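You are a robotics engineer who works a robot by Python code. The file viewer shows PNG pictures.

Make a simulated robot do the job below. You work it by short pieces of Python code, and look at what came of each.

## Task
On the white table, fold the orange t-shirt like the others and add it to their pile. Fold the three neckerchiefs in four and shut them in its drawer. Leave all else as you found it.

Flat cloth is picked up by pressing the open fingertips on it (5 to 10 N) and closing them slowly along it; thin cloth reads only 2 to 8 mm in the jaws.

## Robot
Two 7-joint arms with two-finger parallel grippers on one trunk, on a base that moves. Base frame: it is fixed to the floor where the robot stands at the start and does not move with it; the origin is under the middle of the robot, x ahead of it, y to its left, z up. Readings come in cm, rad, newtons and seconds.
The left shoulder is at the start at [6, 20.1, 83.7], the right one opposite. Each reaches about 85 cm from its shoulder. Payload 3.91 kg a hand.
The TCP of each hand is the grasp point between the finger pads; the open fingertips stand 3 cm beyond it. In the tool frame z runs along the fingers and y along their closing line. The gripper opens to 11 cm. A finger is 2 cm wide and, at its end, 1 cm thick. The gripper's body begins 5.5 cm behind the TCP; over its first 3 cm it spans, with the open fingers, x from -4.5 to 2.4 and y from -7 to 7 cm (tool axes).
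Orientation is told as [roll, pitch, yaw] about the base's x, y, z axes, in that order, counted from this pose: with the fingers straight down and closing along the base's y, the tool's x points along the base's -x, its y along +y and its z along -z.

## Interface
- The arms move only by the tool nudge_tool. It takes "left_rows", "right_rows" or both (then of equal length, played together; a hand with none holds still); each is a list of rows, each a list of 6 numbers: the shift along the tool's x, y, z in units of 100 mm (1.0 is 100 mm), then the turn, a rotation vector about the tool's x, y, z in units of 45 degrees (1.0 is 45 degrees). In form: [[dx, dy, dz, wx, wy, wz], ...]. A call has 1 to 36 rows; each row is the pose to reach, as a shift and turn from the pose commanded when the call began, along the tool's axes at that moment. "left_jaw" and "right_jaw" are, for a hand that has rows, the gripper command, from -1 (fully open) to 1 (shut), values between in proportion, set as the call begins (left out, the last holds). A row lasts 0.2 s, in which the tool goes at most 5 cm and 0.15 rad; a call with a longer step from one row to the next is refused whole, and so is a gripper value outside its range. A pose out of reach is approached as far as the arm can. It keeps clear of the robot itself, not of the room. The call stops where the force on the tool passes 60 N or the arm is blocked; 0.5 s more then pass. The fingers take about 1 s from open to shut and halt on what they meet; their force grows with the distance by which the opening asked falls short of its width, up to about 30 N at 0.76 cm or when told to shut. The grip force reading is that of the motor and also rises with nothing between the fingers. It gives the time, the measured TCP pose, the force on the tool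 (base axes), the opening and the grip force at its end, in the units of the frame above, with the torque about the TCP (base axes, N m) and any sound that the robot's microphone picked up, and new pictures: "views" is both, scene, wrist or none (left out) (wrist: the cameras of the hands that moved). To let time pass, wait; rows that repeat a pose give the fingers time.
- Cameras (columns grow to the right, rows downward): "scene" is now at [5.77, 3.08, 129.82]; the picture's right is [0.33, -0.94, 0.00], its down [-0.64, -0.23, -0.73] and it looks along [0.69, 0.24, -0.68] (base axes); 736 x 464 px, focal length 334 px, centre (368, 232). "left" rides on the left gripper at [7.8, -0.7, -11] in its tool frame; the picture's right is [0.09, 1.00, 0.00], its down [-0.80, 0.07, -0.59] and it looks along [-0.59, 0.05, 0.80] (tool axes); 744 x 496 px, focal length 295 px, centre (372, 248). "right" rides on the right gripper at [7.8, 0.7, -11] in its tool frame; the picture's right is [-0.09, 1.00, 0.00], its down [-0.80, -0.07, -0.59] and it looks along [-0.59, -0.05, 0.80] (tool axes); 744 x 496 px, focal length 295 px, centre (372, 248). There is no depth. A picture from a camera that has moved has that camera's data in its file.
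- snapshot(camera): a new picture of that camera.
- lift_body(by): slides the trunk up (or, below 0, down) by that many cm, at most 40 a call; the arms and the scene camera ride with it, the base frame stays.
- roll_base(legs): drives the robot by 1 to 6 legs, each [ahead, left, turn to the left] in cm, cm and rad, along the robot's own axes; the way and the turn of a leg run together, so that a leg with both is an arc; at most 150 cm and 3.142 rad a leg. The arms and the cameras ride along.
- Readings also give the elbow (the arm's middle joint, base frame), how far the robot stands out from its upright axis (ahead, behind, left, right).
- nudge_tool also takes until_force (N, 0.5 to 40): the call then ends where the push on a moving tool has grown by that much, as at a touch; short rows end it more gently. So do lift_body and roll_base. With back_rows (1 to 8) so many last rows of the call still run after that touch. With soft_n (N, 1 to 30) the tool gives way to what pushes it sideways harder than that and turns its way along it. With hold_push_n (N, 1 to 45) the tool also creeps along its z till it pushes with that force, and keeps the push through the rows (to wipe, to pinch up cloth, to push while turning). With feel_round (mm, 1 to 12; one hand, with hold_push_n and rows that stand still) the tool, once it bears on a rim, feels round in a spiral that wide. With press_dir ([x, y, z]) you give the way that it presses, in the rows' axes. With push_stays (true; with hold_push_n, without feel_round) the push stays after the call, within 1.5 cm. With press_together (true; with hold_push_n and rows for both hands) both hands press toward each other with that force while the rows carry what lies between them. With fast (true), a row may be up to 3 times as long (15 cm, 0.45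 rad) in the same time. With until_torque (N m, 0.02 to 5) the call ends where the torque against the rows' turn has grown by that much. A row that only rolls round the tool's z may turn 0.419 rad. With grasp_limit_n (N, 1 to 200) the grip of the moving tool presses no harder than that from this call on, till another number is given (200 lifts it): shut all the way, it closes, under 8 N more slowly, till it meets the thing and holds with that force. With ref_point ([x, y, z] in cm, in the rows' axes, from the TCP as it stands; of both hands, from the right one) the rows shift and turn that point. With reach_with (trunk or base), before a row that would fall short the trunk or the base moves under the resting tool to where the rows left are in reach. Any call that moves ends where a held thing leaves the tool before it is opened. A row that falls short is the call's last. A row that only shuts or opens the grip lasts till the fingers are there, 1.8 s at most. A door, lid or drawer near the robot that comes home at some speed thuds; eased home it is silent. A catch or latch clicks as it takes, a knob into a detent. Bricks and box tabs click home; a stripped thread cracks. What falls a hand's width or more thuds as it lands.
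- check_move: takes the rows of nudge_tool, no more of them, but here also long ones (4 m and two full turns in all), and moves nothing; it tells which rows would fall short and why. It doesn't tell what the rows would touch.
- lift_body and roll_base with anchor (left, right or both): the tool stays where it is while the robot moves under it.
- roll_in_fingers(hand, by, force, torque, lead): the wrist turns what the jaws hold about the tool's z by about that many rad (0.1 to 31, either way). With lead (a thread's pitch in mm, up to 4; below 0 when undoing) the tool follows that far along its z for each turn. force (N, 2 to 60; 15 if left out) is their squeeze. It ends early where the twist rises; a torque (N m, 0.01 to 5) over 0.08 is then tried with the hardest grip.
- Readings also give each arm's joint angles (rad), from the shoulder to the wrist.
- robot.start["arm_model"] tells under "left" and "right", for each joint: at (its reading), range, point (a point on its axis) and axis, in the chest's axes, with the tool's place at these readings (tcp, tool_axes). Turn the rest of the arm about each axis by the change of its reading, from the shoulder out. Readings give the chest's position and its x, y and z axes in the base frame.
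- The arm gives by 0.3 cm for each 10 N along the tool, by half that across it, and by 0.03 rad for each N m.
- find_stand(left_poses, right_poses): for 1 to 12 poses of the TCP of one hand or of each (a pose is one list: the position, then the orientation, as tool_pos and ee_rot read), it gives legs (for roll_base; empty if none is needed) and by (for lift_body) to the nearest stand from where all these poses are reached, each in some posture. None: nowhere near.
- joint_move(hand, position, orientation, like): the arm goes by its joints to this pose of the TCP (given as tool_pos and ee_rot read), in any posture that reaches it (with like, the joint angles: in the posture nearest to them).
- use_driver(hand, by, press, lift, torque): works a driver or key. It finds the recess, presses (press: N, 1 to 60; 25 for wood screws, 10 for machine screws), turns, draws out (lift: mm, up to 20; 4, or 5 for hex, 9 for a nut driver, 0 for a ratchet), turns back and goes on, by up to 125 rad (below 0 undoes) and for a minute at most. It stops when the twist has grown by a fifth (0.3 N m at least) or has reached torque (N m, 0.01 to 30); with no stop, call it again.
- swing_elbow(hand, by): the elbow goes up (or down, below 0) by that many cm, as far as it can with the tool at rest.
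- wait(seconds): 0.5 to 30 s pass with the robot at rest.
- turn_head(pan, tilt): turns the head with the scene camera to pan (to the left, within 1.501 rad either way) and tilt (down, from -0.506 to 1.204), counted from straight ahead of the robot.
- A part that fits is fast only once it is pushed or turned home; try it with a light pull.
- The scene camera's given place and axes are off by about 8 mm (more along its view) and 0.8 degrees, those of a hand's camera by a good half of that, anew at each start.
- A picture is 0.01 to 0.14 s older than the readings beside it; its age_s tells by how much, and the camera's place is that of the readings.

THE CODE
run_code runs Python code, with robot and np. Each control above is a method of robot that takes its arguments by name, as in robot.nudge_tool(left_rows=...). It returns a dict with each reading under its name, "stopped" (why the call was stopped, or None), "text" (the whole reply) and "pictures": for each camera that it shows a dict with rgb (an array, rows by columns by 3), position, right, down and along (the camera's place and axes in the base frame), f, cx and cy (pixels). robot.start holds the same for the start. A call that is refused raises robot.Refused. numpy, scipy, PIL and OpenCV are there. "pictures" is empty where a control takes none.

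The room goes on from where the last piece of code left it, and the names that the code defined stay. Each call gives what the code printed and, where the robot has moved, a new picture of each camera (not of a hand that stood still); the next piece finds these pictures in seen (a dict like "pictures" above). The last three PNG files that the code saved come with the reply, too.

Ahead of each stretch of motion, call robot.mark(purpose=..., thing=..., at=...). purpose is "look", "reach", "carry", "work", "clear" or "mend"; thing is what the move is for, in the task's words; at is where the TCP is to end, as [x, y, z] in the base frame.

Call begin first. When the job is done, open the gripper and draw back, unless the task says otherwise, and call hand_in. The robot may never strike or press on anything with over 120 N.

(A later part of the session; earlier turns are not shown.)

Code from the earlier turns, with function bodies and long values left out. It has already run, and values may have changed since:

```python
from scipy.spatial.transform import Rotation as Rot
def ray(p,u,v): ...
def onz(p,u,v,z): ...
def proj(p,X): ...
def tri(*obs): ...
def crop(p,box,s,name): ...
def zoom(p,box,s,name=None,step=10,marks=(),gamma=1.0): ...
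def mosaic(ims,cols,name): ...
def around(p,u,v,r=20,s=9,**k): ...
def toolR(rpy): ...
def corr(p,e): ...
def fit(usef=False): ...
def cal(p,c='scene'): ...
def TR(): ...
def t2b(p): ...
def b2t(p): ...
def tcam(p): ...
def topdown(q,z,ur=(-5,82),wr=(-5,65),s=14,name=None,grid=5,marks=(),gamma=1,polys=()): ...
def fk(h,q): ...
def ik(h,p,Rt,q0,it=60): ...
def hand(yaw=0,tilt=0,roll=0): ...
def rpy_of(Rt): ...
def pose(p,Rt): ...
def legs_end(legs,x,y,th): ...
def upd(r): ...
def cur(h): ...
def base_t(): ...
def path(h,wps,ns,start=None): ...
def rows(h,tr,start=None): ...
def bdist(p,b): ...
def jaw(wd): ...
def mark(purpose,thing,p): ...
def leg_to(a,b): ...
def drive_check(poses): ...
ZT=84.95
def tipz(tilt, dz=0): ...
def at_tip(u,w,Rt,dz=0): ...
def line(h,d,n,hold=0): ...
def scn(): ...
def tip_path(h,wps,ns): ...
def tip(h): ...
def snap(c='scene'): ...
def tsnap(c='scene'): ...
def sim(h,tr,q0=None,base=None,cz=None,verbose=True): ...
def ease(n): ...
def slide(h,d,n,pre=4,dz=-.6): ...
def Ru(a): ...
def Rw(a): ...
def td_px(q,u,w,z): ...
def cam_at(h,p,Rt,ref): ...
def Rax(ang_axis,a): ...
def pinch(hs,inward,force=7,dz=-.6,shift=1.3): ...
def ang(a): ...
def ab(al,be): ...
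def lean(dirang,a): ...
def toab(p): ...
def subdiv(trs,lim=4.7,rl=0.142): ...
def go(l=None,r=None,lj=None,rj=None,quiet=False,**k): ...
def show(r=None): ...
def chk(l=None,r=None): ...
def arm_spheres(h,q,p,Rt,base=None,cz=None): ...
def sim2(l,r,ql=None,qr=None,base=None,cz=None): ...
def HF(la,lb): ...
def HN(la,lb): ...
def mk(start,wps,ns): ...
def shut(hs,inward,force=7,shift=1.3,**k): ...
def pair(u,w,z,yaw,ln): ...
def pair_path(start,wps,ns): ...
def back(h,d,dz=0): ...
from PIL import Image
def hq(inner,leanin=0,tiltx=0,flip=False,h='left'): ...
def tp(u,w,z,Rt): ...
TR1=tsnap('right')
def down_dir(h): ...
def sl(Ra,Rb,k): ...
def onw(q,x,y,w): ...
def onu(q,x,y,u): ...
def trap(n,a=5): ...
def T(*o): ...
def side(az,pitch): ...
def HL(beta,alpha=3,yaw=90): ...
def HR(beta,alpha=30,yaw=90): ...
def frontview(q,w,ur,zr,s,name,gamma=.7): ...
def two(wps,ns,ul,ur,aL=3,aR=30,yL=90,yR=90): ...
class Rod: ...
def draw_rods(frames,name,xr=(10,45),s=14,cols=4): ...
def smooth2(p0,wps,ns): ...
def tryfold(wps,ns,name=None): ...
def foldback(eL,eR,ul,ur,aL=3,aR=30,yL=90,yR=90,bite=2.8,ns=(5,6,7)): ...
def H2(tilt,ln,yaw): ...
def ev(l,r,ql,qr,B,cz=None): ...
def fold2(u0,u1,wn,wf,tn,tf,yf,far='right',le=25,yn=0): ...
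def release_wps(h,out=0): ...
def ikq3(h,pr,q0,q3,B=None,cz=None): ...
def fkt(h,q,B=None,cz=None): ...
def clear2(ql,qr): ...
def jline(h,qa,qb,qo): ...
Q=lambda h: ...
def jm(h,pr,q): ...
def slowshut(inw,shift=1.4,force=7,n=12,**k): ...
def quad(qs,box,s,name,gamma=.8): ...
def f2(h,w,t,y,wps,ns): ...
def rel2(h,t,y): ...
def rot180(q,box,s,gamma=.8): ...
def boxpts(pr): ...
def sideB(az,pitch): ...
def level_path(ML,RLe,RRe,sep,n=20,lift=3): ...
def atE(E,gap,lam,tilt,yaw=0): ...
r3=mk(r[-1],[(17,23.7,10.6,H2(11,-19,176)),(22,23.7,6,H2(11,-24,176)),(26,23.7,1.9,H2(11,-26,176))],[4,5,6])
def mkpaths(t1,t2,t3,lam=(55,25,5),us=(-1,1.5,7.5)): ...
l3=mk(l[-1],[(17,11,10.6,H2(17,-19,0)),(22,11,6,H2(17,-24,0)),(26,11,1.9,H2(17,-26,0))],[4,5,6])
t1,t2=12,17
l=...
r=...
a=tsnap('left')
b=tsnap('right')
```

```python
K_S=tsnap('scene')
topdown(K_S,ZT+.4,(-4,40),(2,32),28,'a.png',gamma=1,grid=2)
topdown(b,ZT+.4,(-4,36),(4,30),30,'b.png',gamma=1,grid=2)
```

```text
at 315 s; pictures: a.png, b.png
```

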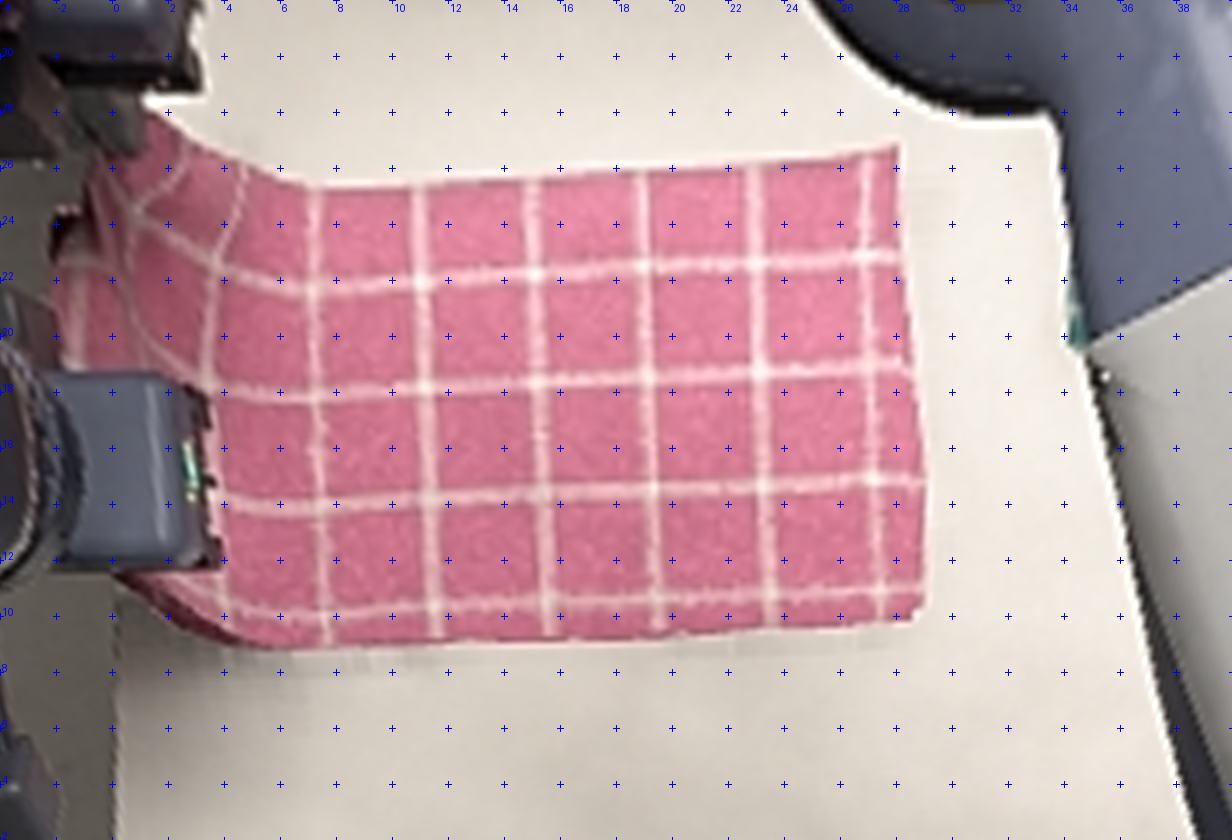

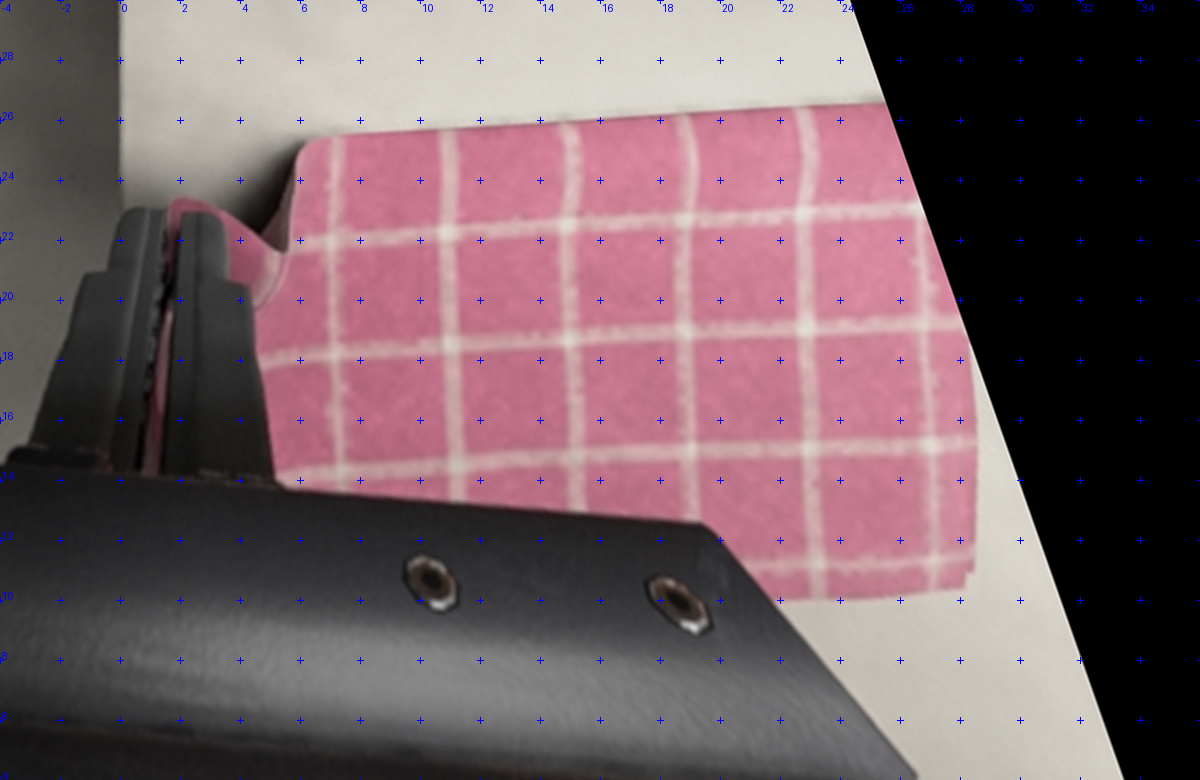

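```python
show()
print(len(l),len(r),len(l3),len(r3))
```

```text
left tip [ 1.99 11.    6.83] ytr [ 0. 19. -1.] F [-0.4 -0.6 -0.2] jaw 1.0 29.0 elb [-12.  -6. 141.] q [ 0.31  0.45  0.32  2.43 -1.77  0.44  1.6 ]
right tip [ 1.82 23.77  6.59] ytr [176. -11.   1.] F [0.3 0.1 0.1] jaw 0.22 17.3 elb [ 28.   8. 125.] q [-0.56  1.39  0.52  1.   -1.04  1.19 -1.81]
t 315.3 base [ 22.574 -25.919   1.57 ] chest z 113.53
22 22 15 15
at 315 s; pictures: none, as the robot has not moved
```

```python
qs=tsnap('scene'); ql=tsnap('left'); qr=tsnap('right')
Image.fromarray(qs['rgb']).resize((1472,928),Image.BICUBIC).save('a.png')
Image.fromarray(np.hstack([ql['rgb'],qr['rgb']])).save('b.png')
def pt(tr): 
    return np.array([p+R@[0,0,3.]-[0,0,ZT] for p,R in tr]).round(1)
print(np.c_[pt(l),pt(r)][12:])
print(np.c_[pt(l3),pt(r3)])
```

```text
[[ 1.1 11.   5.7  0.8 23.8  5.4]
 [ 2.  11.   6.8  1.8 23.8  6.6]
 [ 3.2 11.   7.9  3.  23.8  7.8]
 [ 4.6 11.   9.1  4.4 23.8  9.1]
 [ 6.1 11.  10.2  5.9 23.8 10.2]
 [ 7.5 11.  11.   7.3 23.8 11. ]
 [ 8.8 11.  11.6  8.6 23.8 11.6]
 [10.1 11.  12.   9.9 23.8 12.1]
 [11.4 11.  12.4 11.2 23.8 12.4]
 [12.6 11.  12.6 12.4 23.8 12.6]]
[[13.7 11.  12.2 13.6 23.7 12.2]
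 [14.9 11.  11.8 14.8 23.7 11.8]
 [16.  11.  11.2 15.9 23.7 11.2]
 [17.  11.  10.6 17.  23.7 10.6]
 [18.1 11.   9.8 18.1 23.7  9.8]
 [19.2 11.   8.9 19.2 23.7  8.9]
 [20.2 11.   7.9 20.2 23.7  7.9]
 [21.1 11.   6.9 21.2 23.7  6.9]
 [22.  11.   6.  22.  23.7  6. ]
 [22.8 11.   5.2 22.8 23.7  5.2]
 [23.6 11.   4.5 23.6 23.7  4.5]
 [24.3 11.   3.8 24.3 23.7  3.8]
 [24.9 11.   3.1 24.9 23.7  3.1]
 [25.5 11.   2.5 25.5 23.7  2.5]
 [26.  11.   1.9 26.  23.7  1.9]]
at 315 s; pictures: a.png, b.png
```

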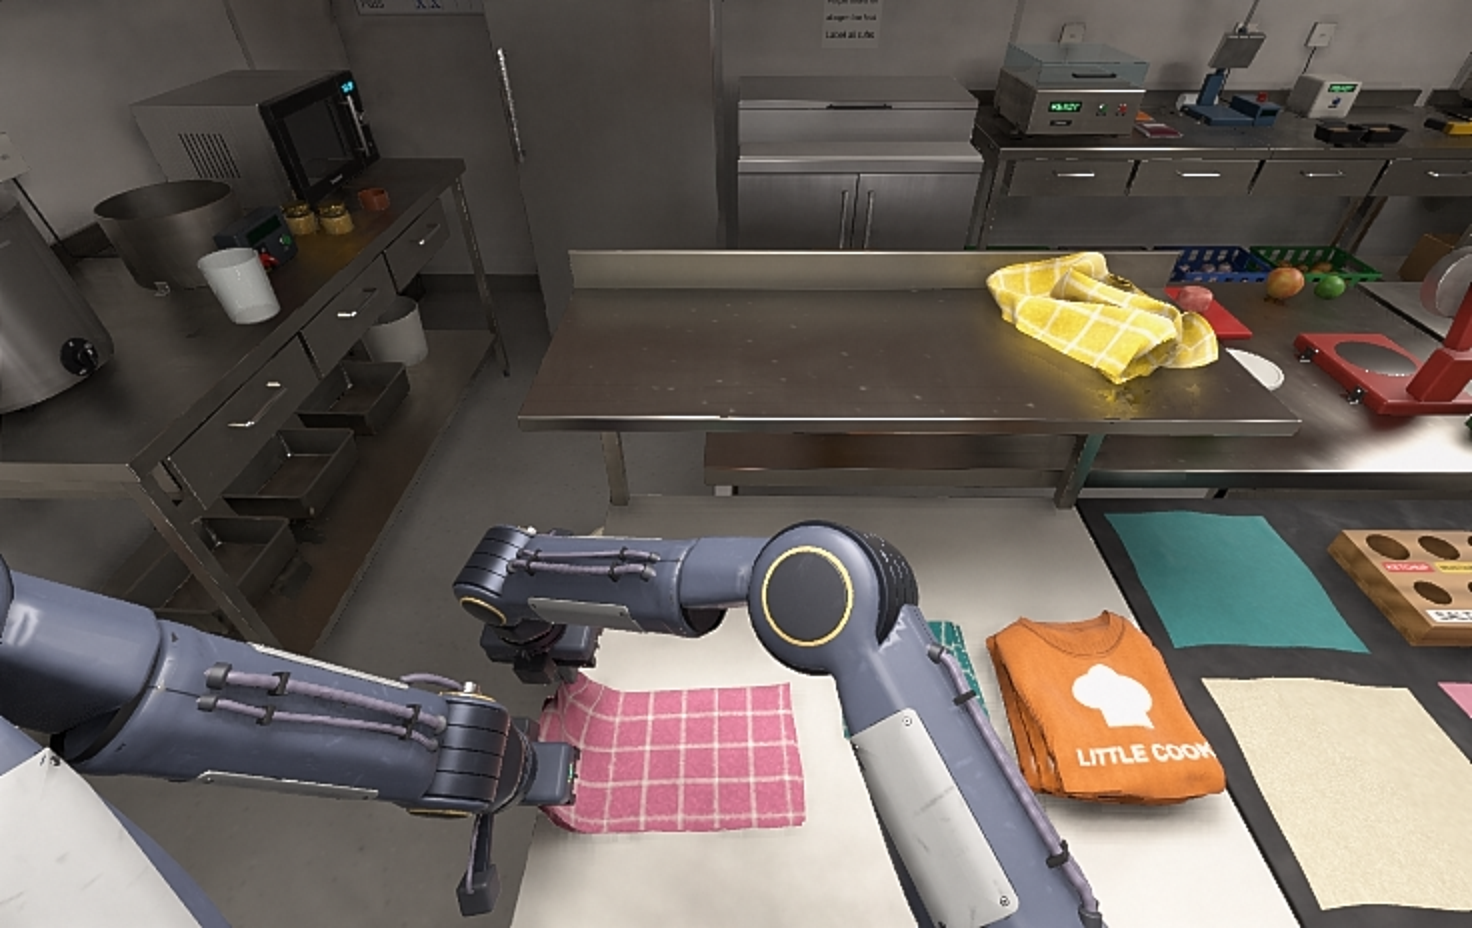

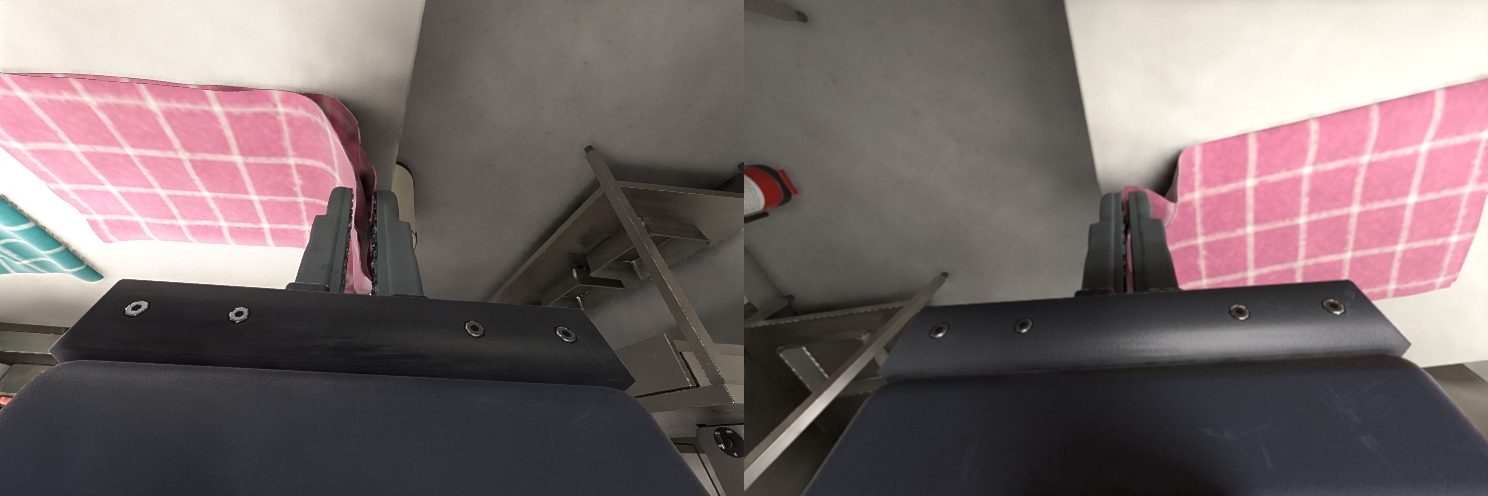

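```python
print([np.round(Rot.from_matrix(l[i][1]).as_euler('xyz',degrees=True),0) for i in (13,21)])
def ytr(R): 
    z=R[:,2]; return np.degrees(np.arctan2(z[0],-z[2])).round(1), np.degrees(np.arctan2(z[1],-z[2])).round(1)
print([ytr(l[i][1]) for i in (13,17,21)],[ytr(r[i][1]) for i in (13,17,21)],[ytr(l3[i][1]) for i in (0,3,8,14)],[ytr(r3[i][1]) for i in (0,3,8,14)])
LL=tip_path('left',[(6.1,11.1,10.2,H2(19,-6,0)),(12.6,11.3,12.4,H2(19,-13,0)),(17.2,11.55,10.6,H2(19,-19,0)),(22.2,11.8,6,H2(19,-24,0))],[3,4,4,5])
RR=tip_path('right',[(5.9,23.95,10.2,H2(11,-6,176)),(12.3,24.3,12.4,H2(11,-13,176)),(16.8,24.6,10.6,H2(11,-19,176)),(21.7,24.9,6,H2(11,-24,176))],[3,4,4,5])
print(ev(LL,RR,Q('left'),Q('right'),base_t())[0])
```

```text
[array([-179.,   19.,  -90.]), array([167.,  18., -94.])]
[(np.float64(1.0), np.float64(19.0)), (np.float64(-5.0), np.float64(19.1)), (np.float64(-12.0), np.float64(18.4))] [(np.float64(2.0), np.float64(11.0)), (np.float64(-5.0), np.float64(11.0)), (np.float64(-13.0), np.float64(11.3))] [(np.float64(-13.7), np.float64(17.5)), (np.float64(-19.0), np.float64(17.9)), (np.float64(-24.0), np.float64(18.5)), (np.float64(-26.0), np.float64(18.8))] [(np.float64(-14.5), np.float64(11.4)), (np.float64(-19.0), np.float64(11.6)), (np.float64(-24.0), np.float64(12.0)), (np.float64(-26.0), np.float64(12.2))]
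{'err': 0.0, 'reach': 56, 'arms': (4.6, 'bo', 'bo', 0), 'j7': array([1.76, 1.99]), 'q2': array([1.06, 1.33]), 'dq': 0.1}
at 315 s; pictures: none, as the robot has not moved
```

```python
mark('work','pink neckerchief (second fold)',(26.3,12,ZT+4.6))
go(LL,RR)
qs=tsnap('scene'); ql=tsnap('left'); qr=tsnap('right')
topdown(qs,ZT,(0,45),(0,40),20,'a.png')
```

```text
left tip [22.24 11.87  6.  ] ytr [-8. 17. 25.] F [ 0.3  0.1 -0.2] jaw 0.3 6.6 elb [ 10.   6. 134.] q [-0.48  1.06  0.42  1.92 -1.31  1.23  1.78]
right tip [21.69 24.92  5.94] ytr [172.  -8. -25.] F [-0.3 -0.2  0.5] jaw 0.22 17.5 elb [ 54.   8. 129.] q [ 0.2   1.    0.63  1.75 -1.08  0.54 -1.98]
t 319.7 base [ 22.574 -25.919   1.57 ] chest z 113.61
at 320 s; pictures: scene, right, left, a.png
```

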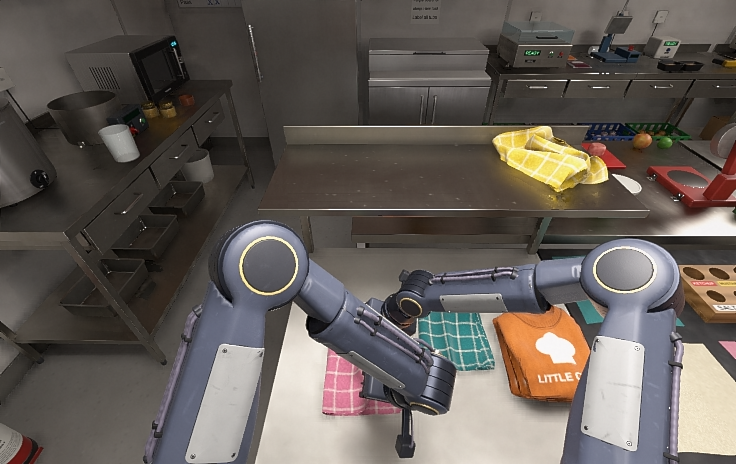

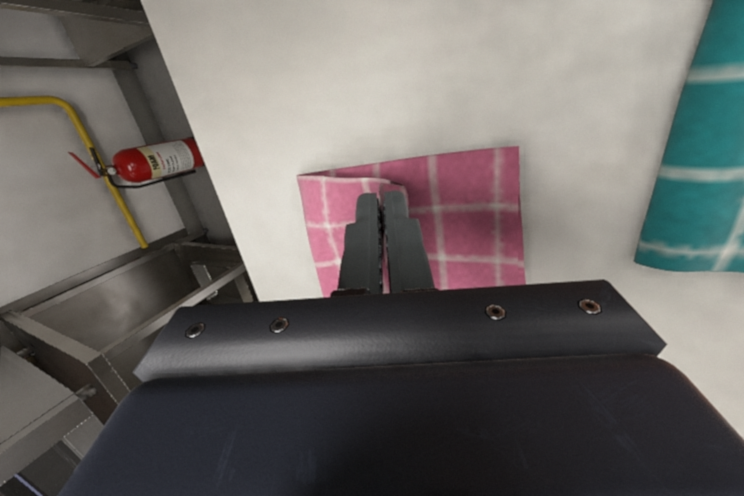

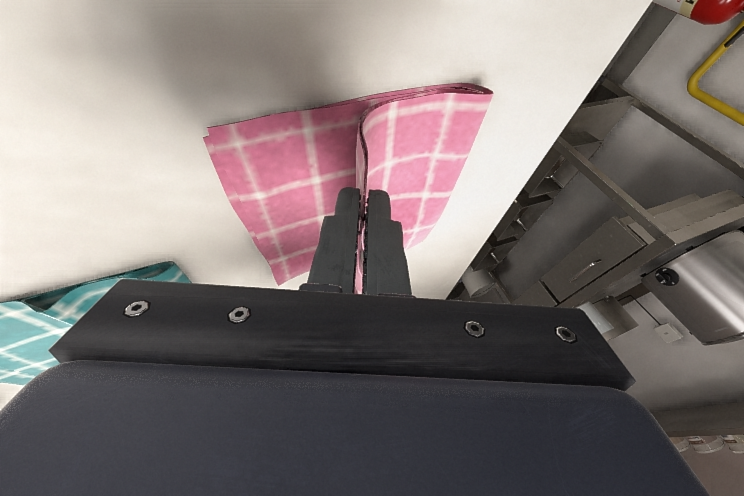

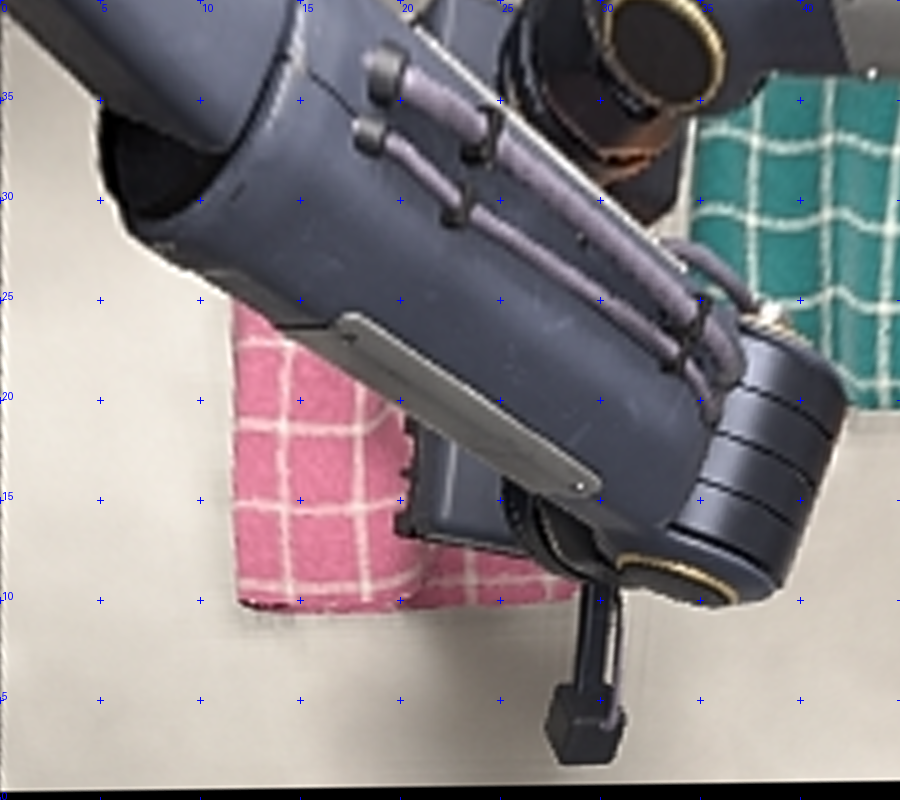

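```python
print('L corner',onz(ql,(204,138),ZT+.2).round(1),onz(ql,(208,127),ZT+.1).round(1),'fold',onz(ql,(493,93),ZT+.6).round(1))
print('R corner',onz(qr,(519,147),ZT+.2).round(1),'fold',onz(qr,(298,175),ZT+.4).round(1))
zoom(ql,(300,70,500,310),4,'a.png',step=20)
zoom(qr,(280,130,540,310),4,'b.png',step=20)
for h,q in(('left',ql),('right',qr)):
    p,R=cur(h)
    print(h,[(k,proj(q,p+R@[1,0,3-k]).round(0)) for k in (0,1,2,3)])
```

```text
Traceback (most recent call last):
  File "code182", line 1, in <module>
    print('L corner',onz(ql,(204,138),ZT+.2).round(1),onz(ql,(208,127),ZT+.1).round(1),'fold',onz(ql,(493,93),ZT+.6).round(1))
                     ~~~^^^^^^^^^^^^^^^^^^^^
TypeError: onz() missing 1 required positional argument: 'z'
at 320 s; pictures: none, as the robot has not moved
```

```python
print('L corner',onz(ql,204,138,ZT+.2).round(1),onz(ql,208,127,ZT+.1).round(1),'fold',onz(ql,493,93,ZT+.6).round(1))
print('R corner',onz(qr,519,147,ZT+.2).round(1),'fold',onz(qr,298,175,ZT+.4).round(1))
zoom(ql,(300,70,500,310),4,'a.png',step=20)
zoom(qr,(280,130,540,310),4,'b.png',step=20)
for h,q in(('left',ql),('right',qr)):
    p,R=cur(h)
    print(h,[(k,np.round(proj(q,p+R@[1,0,3-k]),0)) for k in (0,1,2,3)])
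```

```text
L corner [29.1 10.7 85.2] [28.7 10.2 85. ] fold [11.1 10.3 85.6]
R corner [28.  26.5 85.2] fold [11.6 25.8 85.4]
left [(0, array([369., 186.])), (1, array([369., 195.])), (2, array([369., 205.])), (3, array([368., 217.]))]
right [(0, array([380., 190.])), (1, array([381., 199.])), (2, array([381., 209.])), (3, array([382., 220.]))]
at 320 s; pictures: a.png, b.png
```

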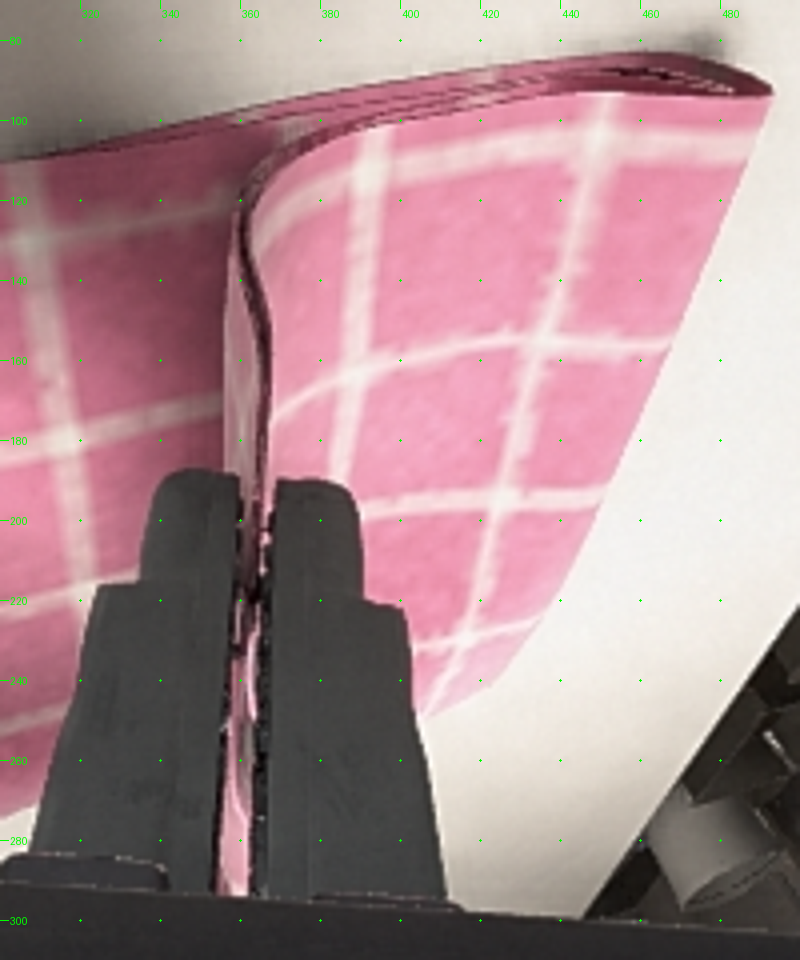

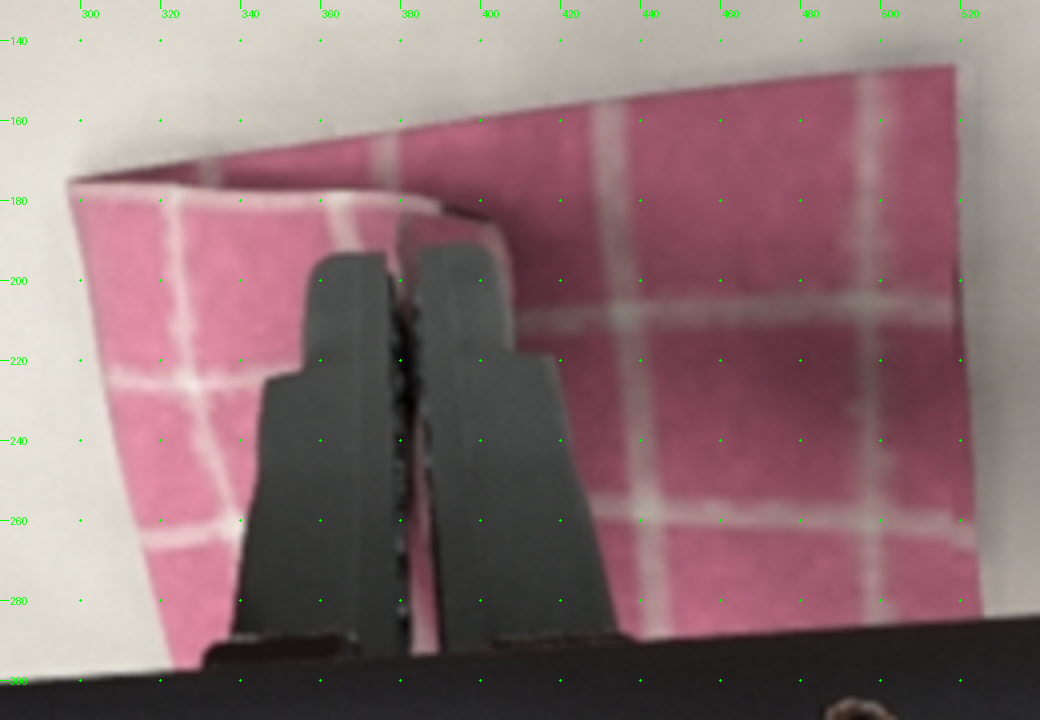

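```python
LL=tip_path('left',[(24.6,12.0,3.6,H2(19,-25,0)),(26.3,12.15,1.9,H2(19,-26,0))],[3,4])
RR=tip_path('right',[(24.2,25.1,3.6,H2(11,-25,176)),(25.9,25.25,1.9,H2(11,-26,176))],[3,4])
print(ev(LL,RR,Q('left'),Q('right'),base_t())[0])
go(LL,RR)
qs=tsnap('scene'); ql=tsnap('left'); qr=tsnap('right')
```

```text
{'err': 0.0, 'reach': 42, 'arms': (4.8, 'bo', 'bo', 0), 'j7': array([1.78, 2.1 ]), 'q2': array([1.25, 1.06]), 'dq': 0.04}
left tip [26.3  12.14  1.86] ytr [-9. 17. 28.] F [-0.2 -0.1  0.2] jaw 0.3 6.9 elb [ 15.   7. 130.] q [-0.57  1.24  0.39  1.74 -1.31  1.25  1.78]
right tip [25.94 25.23  1.95] ytr [172.  -8. -27.] F [0.2 0.1 0.4] jaw 0.22 17.9 elb [ 58.   8. 126.] q [ 0.33  1.04  0.6   1.76 -1.12  0.45 -2.09]
t 321.5 base [ 22.574 -25.919   1.57 ] chest z 113.61
at 322 s; pictures: scene, right, left
```

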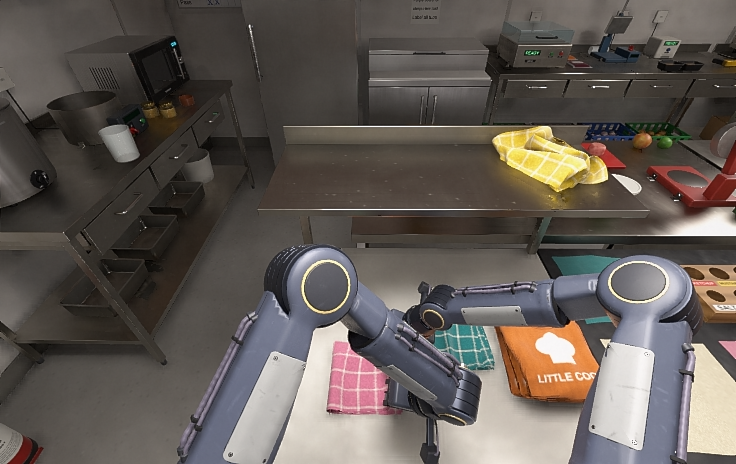

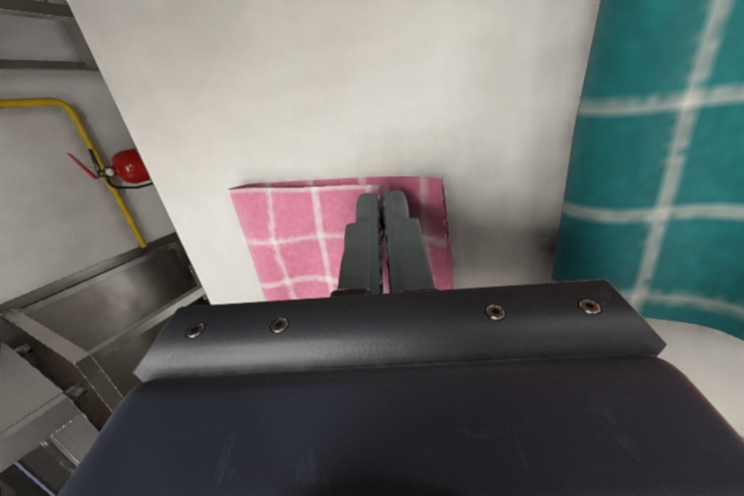

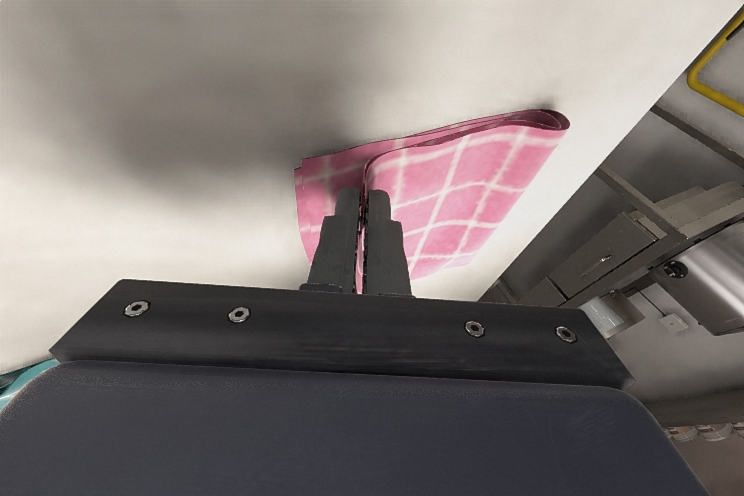

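```python
mark('clear','pink neckerchief',(31.8,11.6,ZT+9.6))
LL=rel2('left',19,0); RR=rel2('right',11,176)
print(ev(LL,RR,Q('left'),Q('right'),base_t())[0])
go(LL,RR,lj=jaw(2.0),rj=jaw(2.0))
qs=tsnap('scene'); ql=tsnap('left'); qr=tsnap('right')
topdown(qs,ZT,(0,45),(0,40),20,'a.png')
```

```text
{'err': 0.0, 'reach': 44, 'arms': (4.7, 'wr', 'fo', 10), 'j7': array([1.82, 2.17]), 'q2': array([1.27, 1.05]), 'dq': 0.06}
left tip [31.85 11.66  6.88] ytr [-3. 19. 11.] F [-0.  -0.5  0.2] jaw 2.0 0.1 elb [ 11.   6. 133.] q [-0.52  1.1   0.53  1.79 -1.31  1.14  1.84]
right tip [31.46 24.77  6.97] ytr [174. -10. -11.] F [0.2 0.5 0.1] jaw 2.04 0.0 elb [ 56.   5. 132.] q [ 0.26  0.86  0.6   1.79 -1.11  0.73 -2.04]
t 324.2 base [ 22.574 -25.919   1.57 ] chest z 113.6
at 324 s; pictures: scene, right, left, a.png
```

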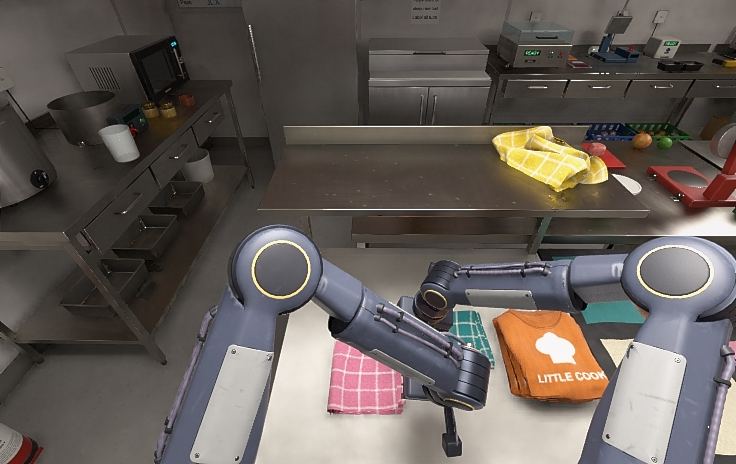

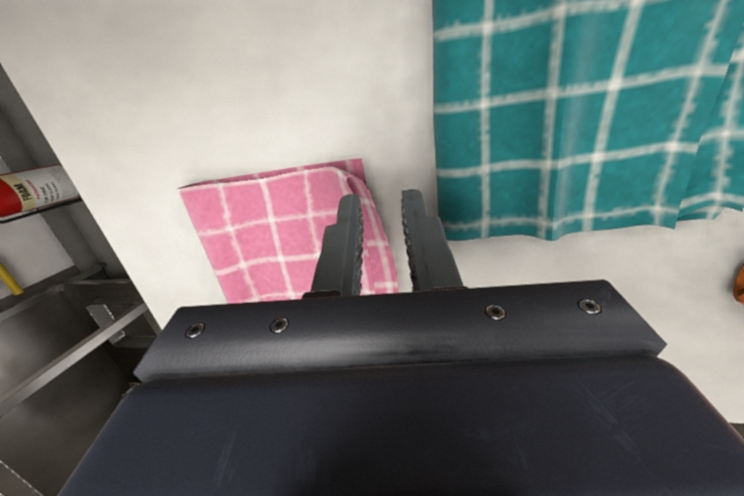

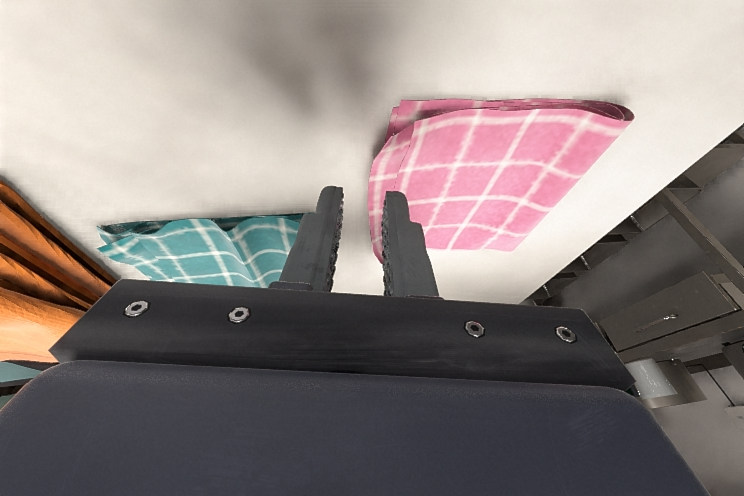

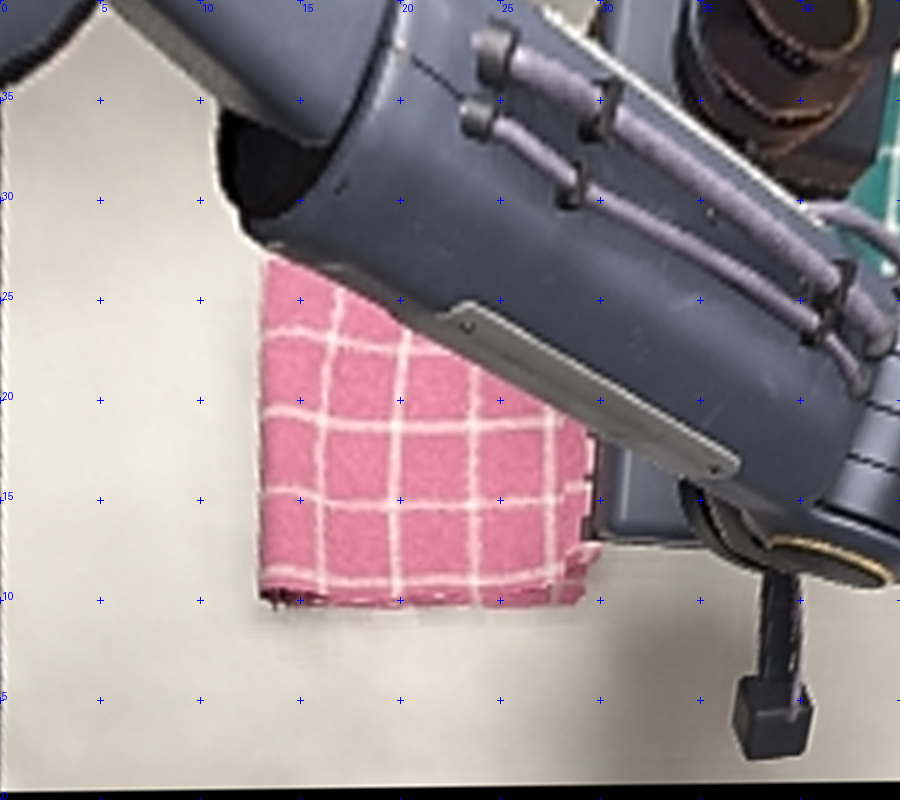

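```python
ims=[]
for n in ['S_A','S_B','S_C','S_D','TR1']:
    q=globals()[n]; c=proj(q,np.array([62,48,124.])); print(n,q['position'].round(1),q['along'].round(2),np.round(c))
S_E=qs
def ycrop(q,half=(75,50),s=5,ctr=(62,48,124.)):
    c=np.round(proj(q,np.array(ctr))).astype(int); box=(c[0]-half[0],c[1]-half[1],c[0]+half[0],c[1]+half[1])
    return zoom(q,box,s,None,step=20)
ims=[ycrop(globals()[n]) for n in ['S_A','S_B','S_C','S_D']]
M=Image.new('RGB',(1500,1000))
for i,im in enumerate(ims): M.paste(im,((i%2)*750,(i//2)*500))
M.save('a.png')
ycrop(TR1,(130,90),5).save('b.png')
```

```text
S_A [ 61.4 -24.  142.6] [-0.01  0.76 -0.65] [376.  71.]
S_B [ 61.4 -24.  160.6] [-0.01  0.76 -0.65] [376. 153.]
S_C [ 33.4 -19.9 160.6] [-0.02  0.76 -0.65] [502. 162.]
S_D [ 27.7 -19.5 160.7] [-0.02  0.76 -0.65] [527. 162.]
TR1 [ 45.2  24.4 137.4] [ 0.21  0.87 -0.44] [267. 254.]
at 324 s; pictures: a.png, b.png
```

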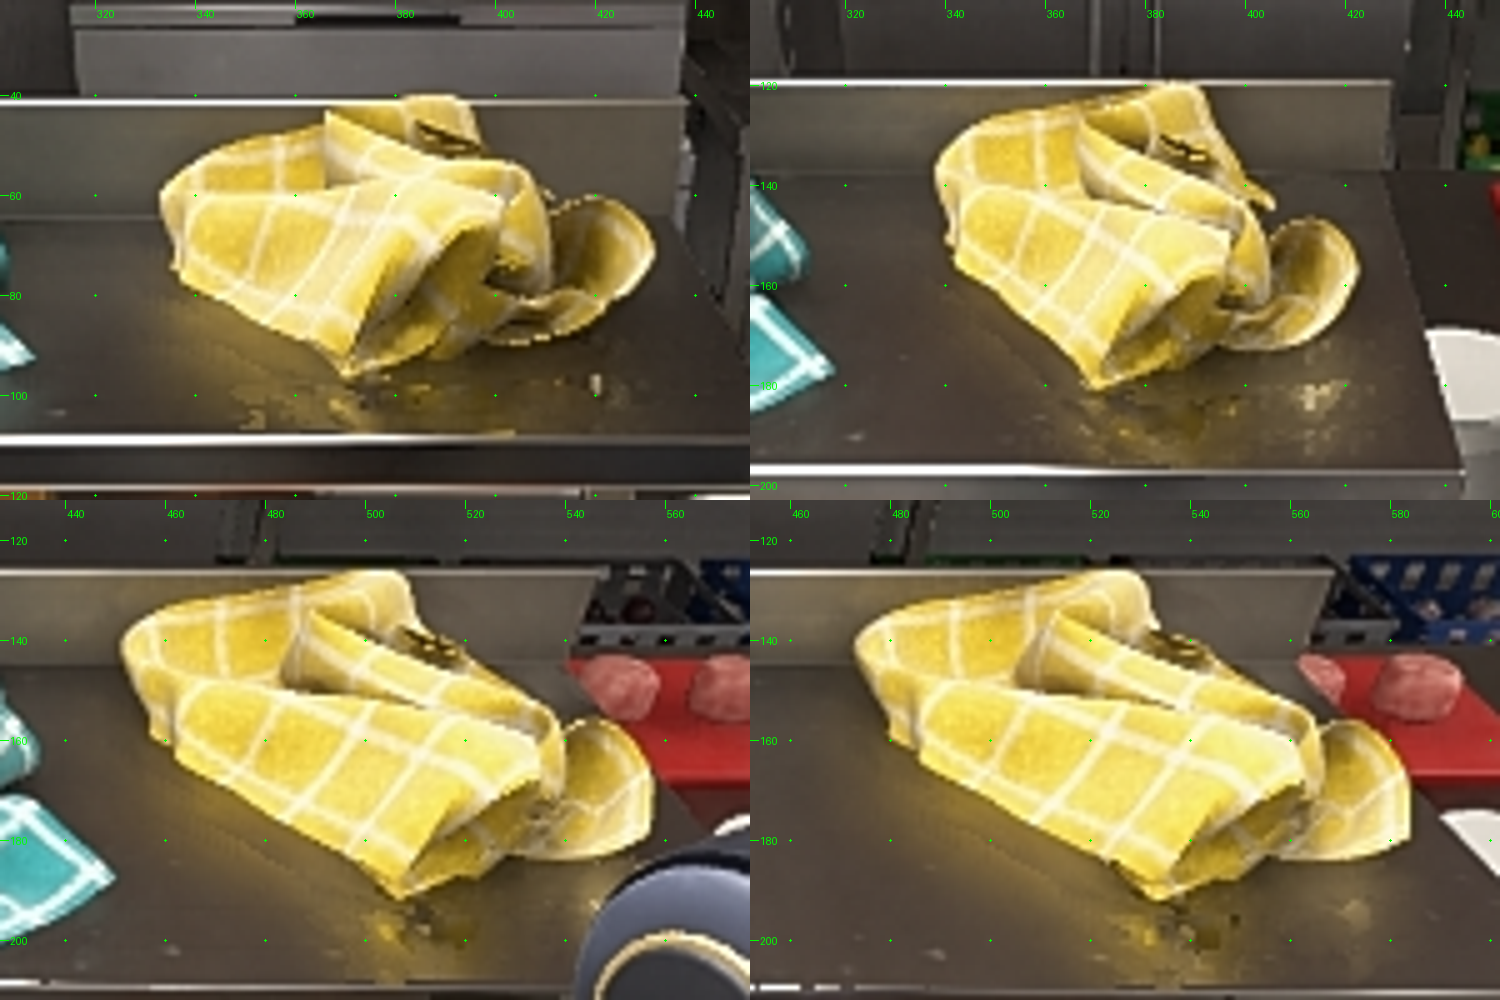

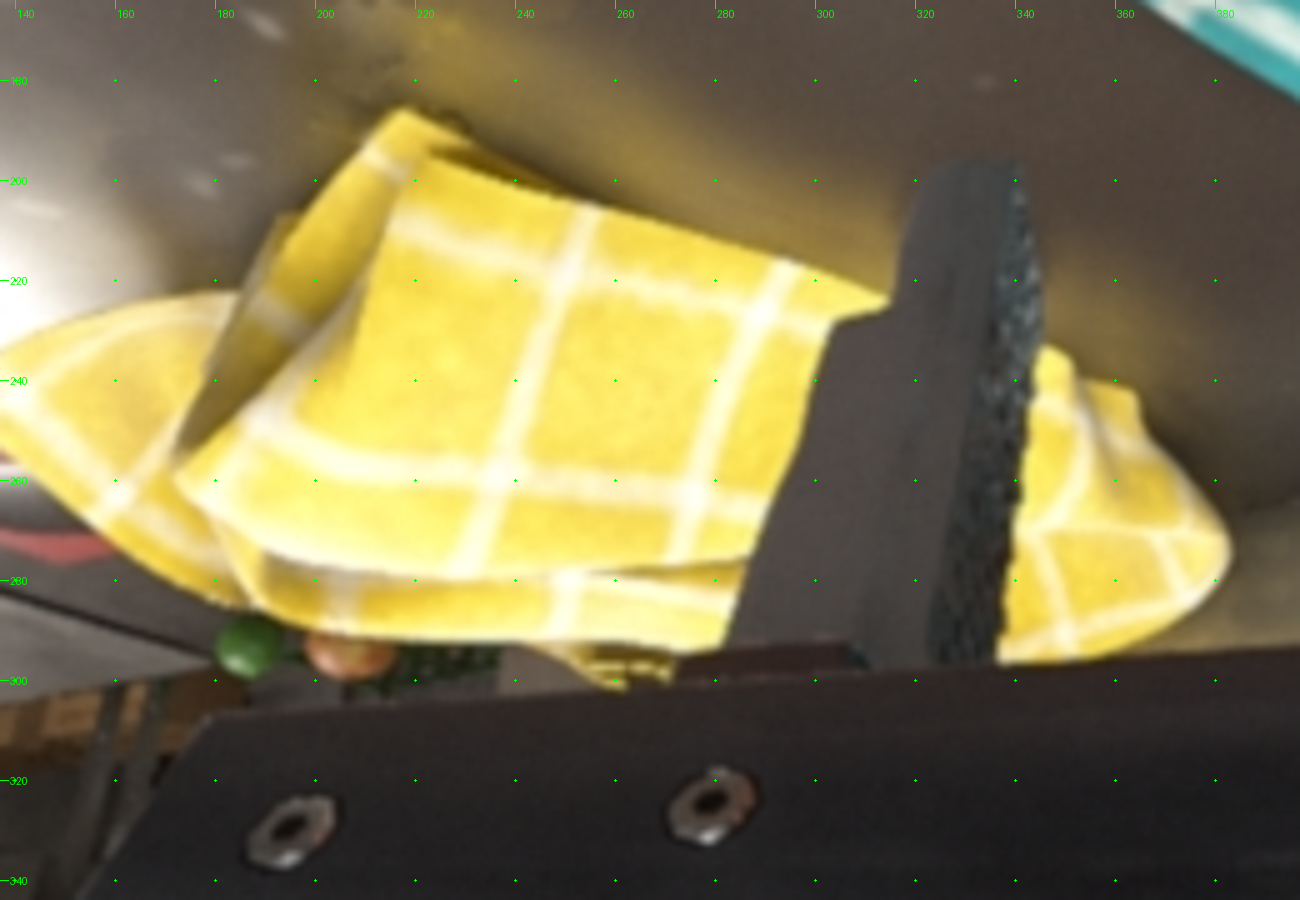

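```python
ims=[ycrop(globals()[n],(25,22),14,ctr=(69.5,44,124.)) for n in ['S_A','S_B','S_C','S_D']]
M=Image.new('RGB',(1400,1232))
for i,im in enumerate(ims): M.paste(im,((i%2)*700,(i//2)*616))
M.save('a.png')
zoom(TR1,(115,200,215,300),9,'b.png',step=10)
```

```text
at 324 s; pictures: a.png, b.png
```

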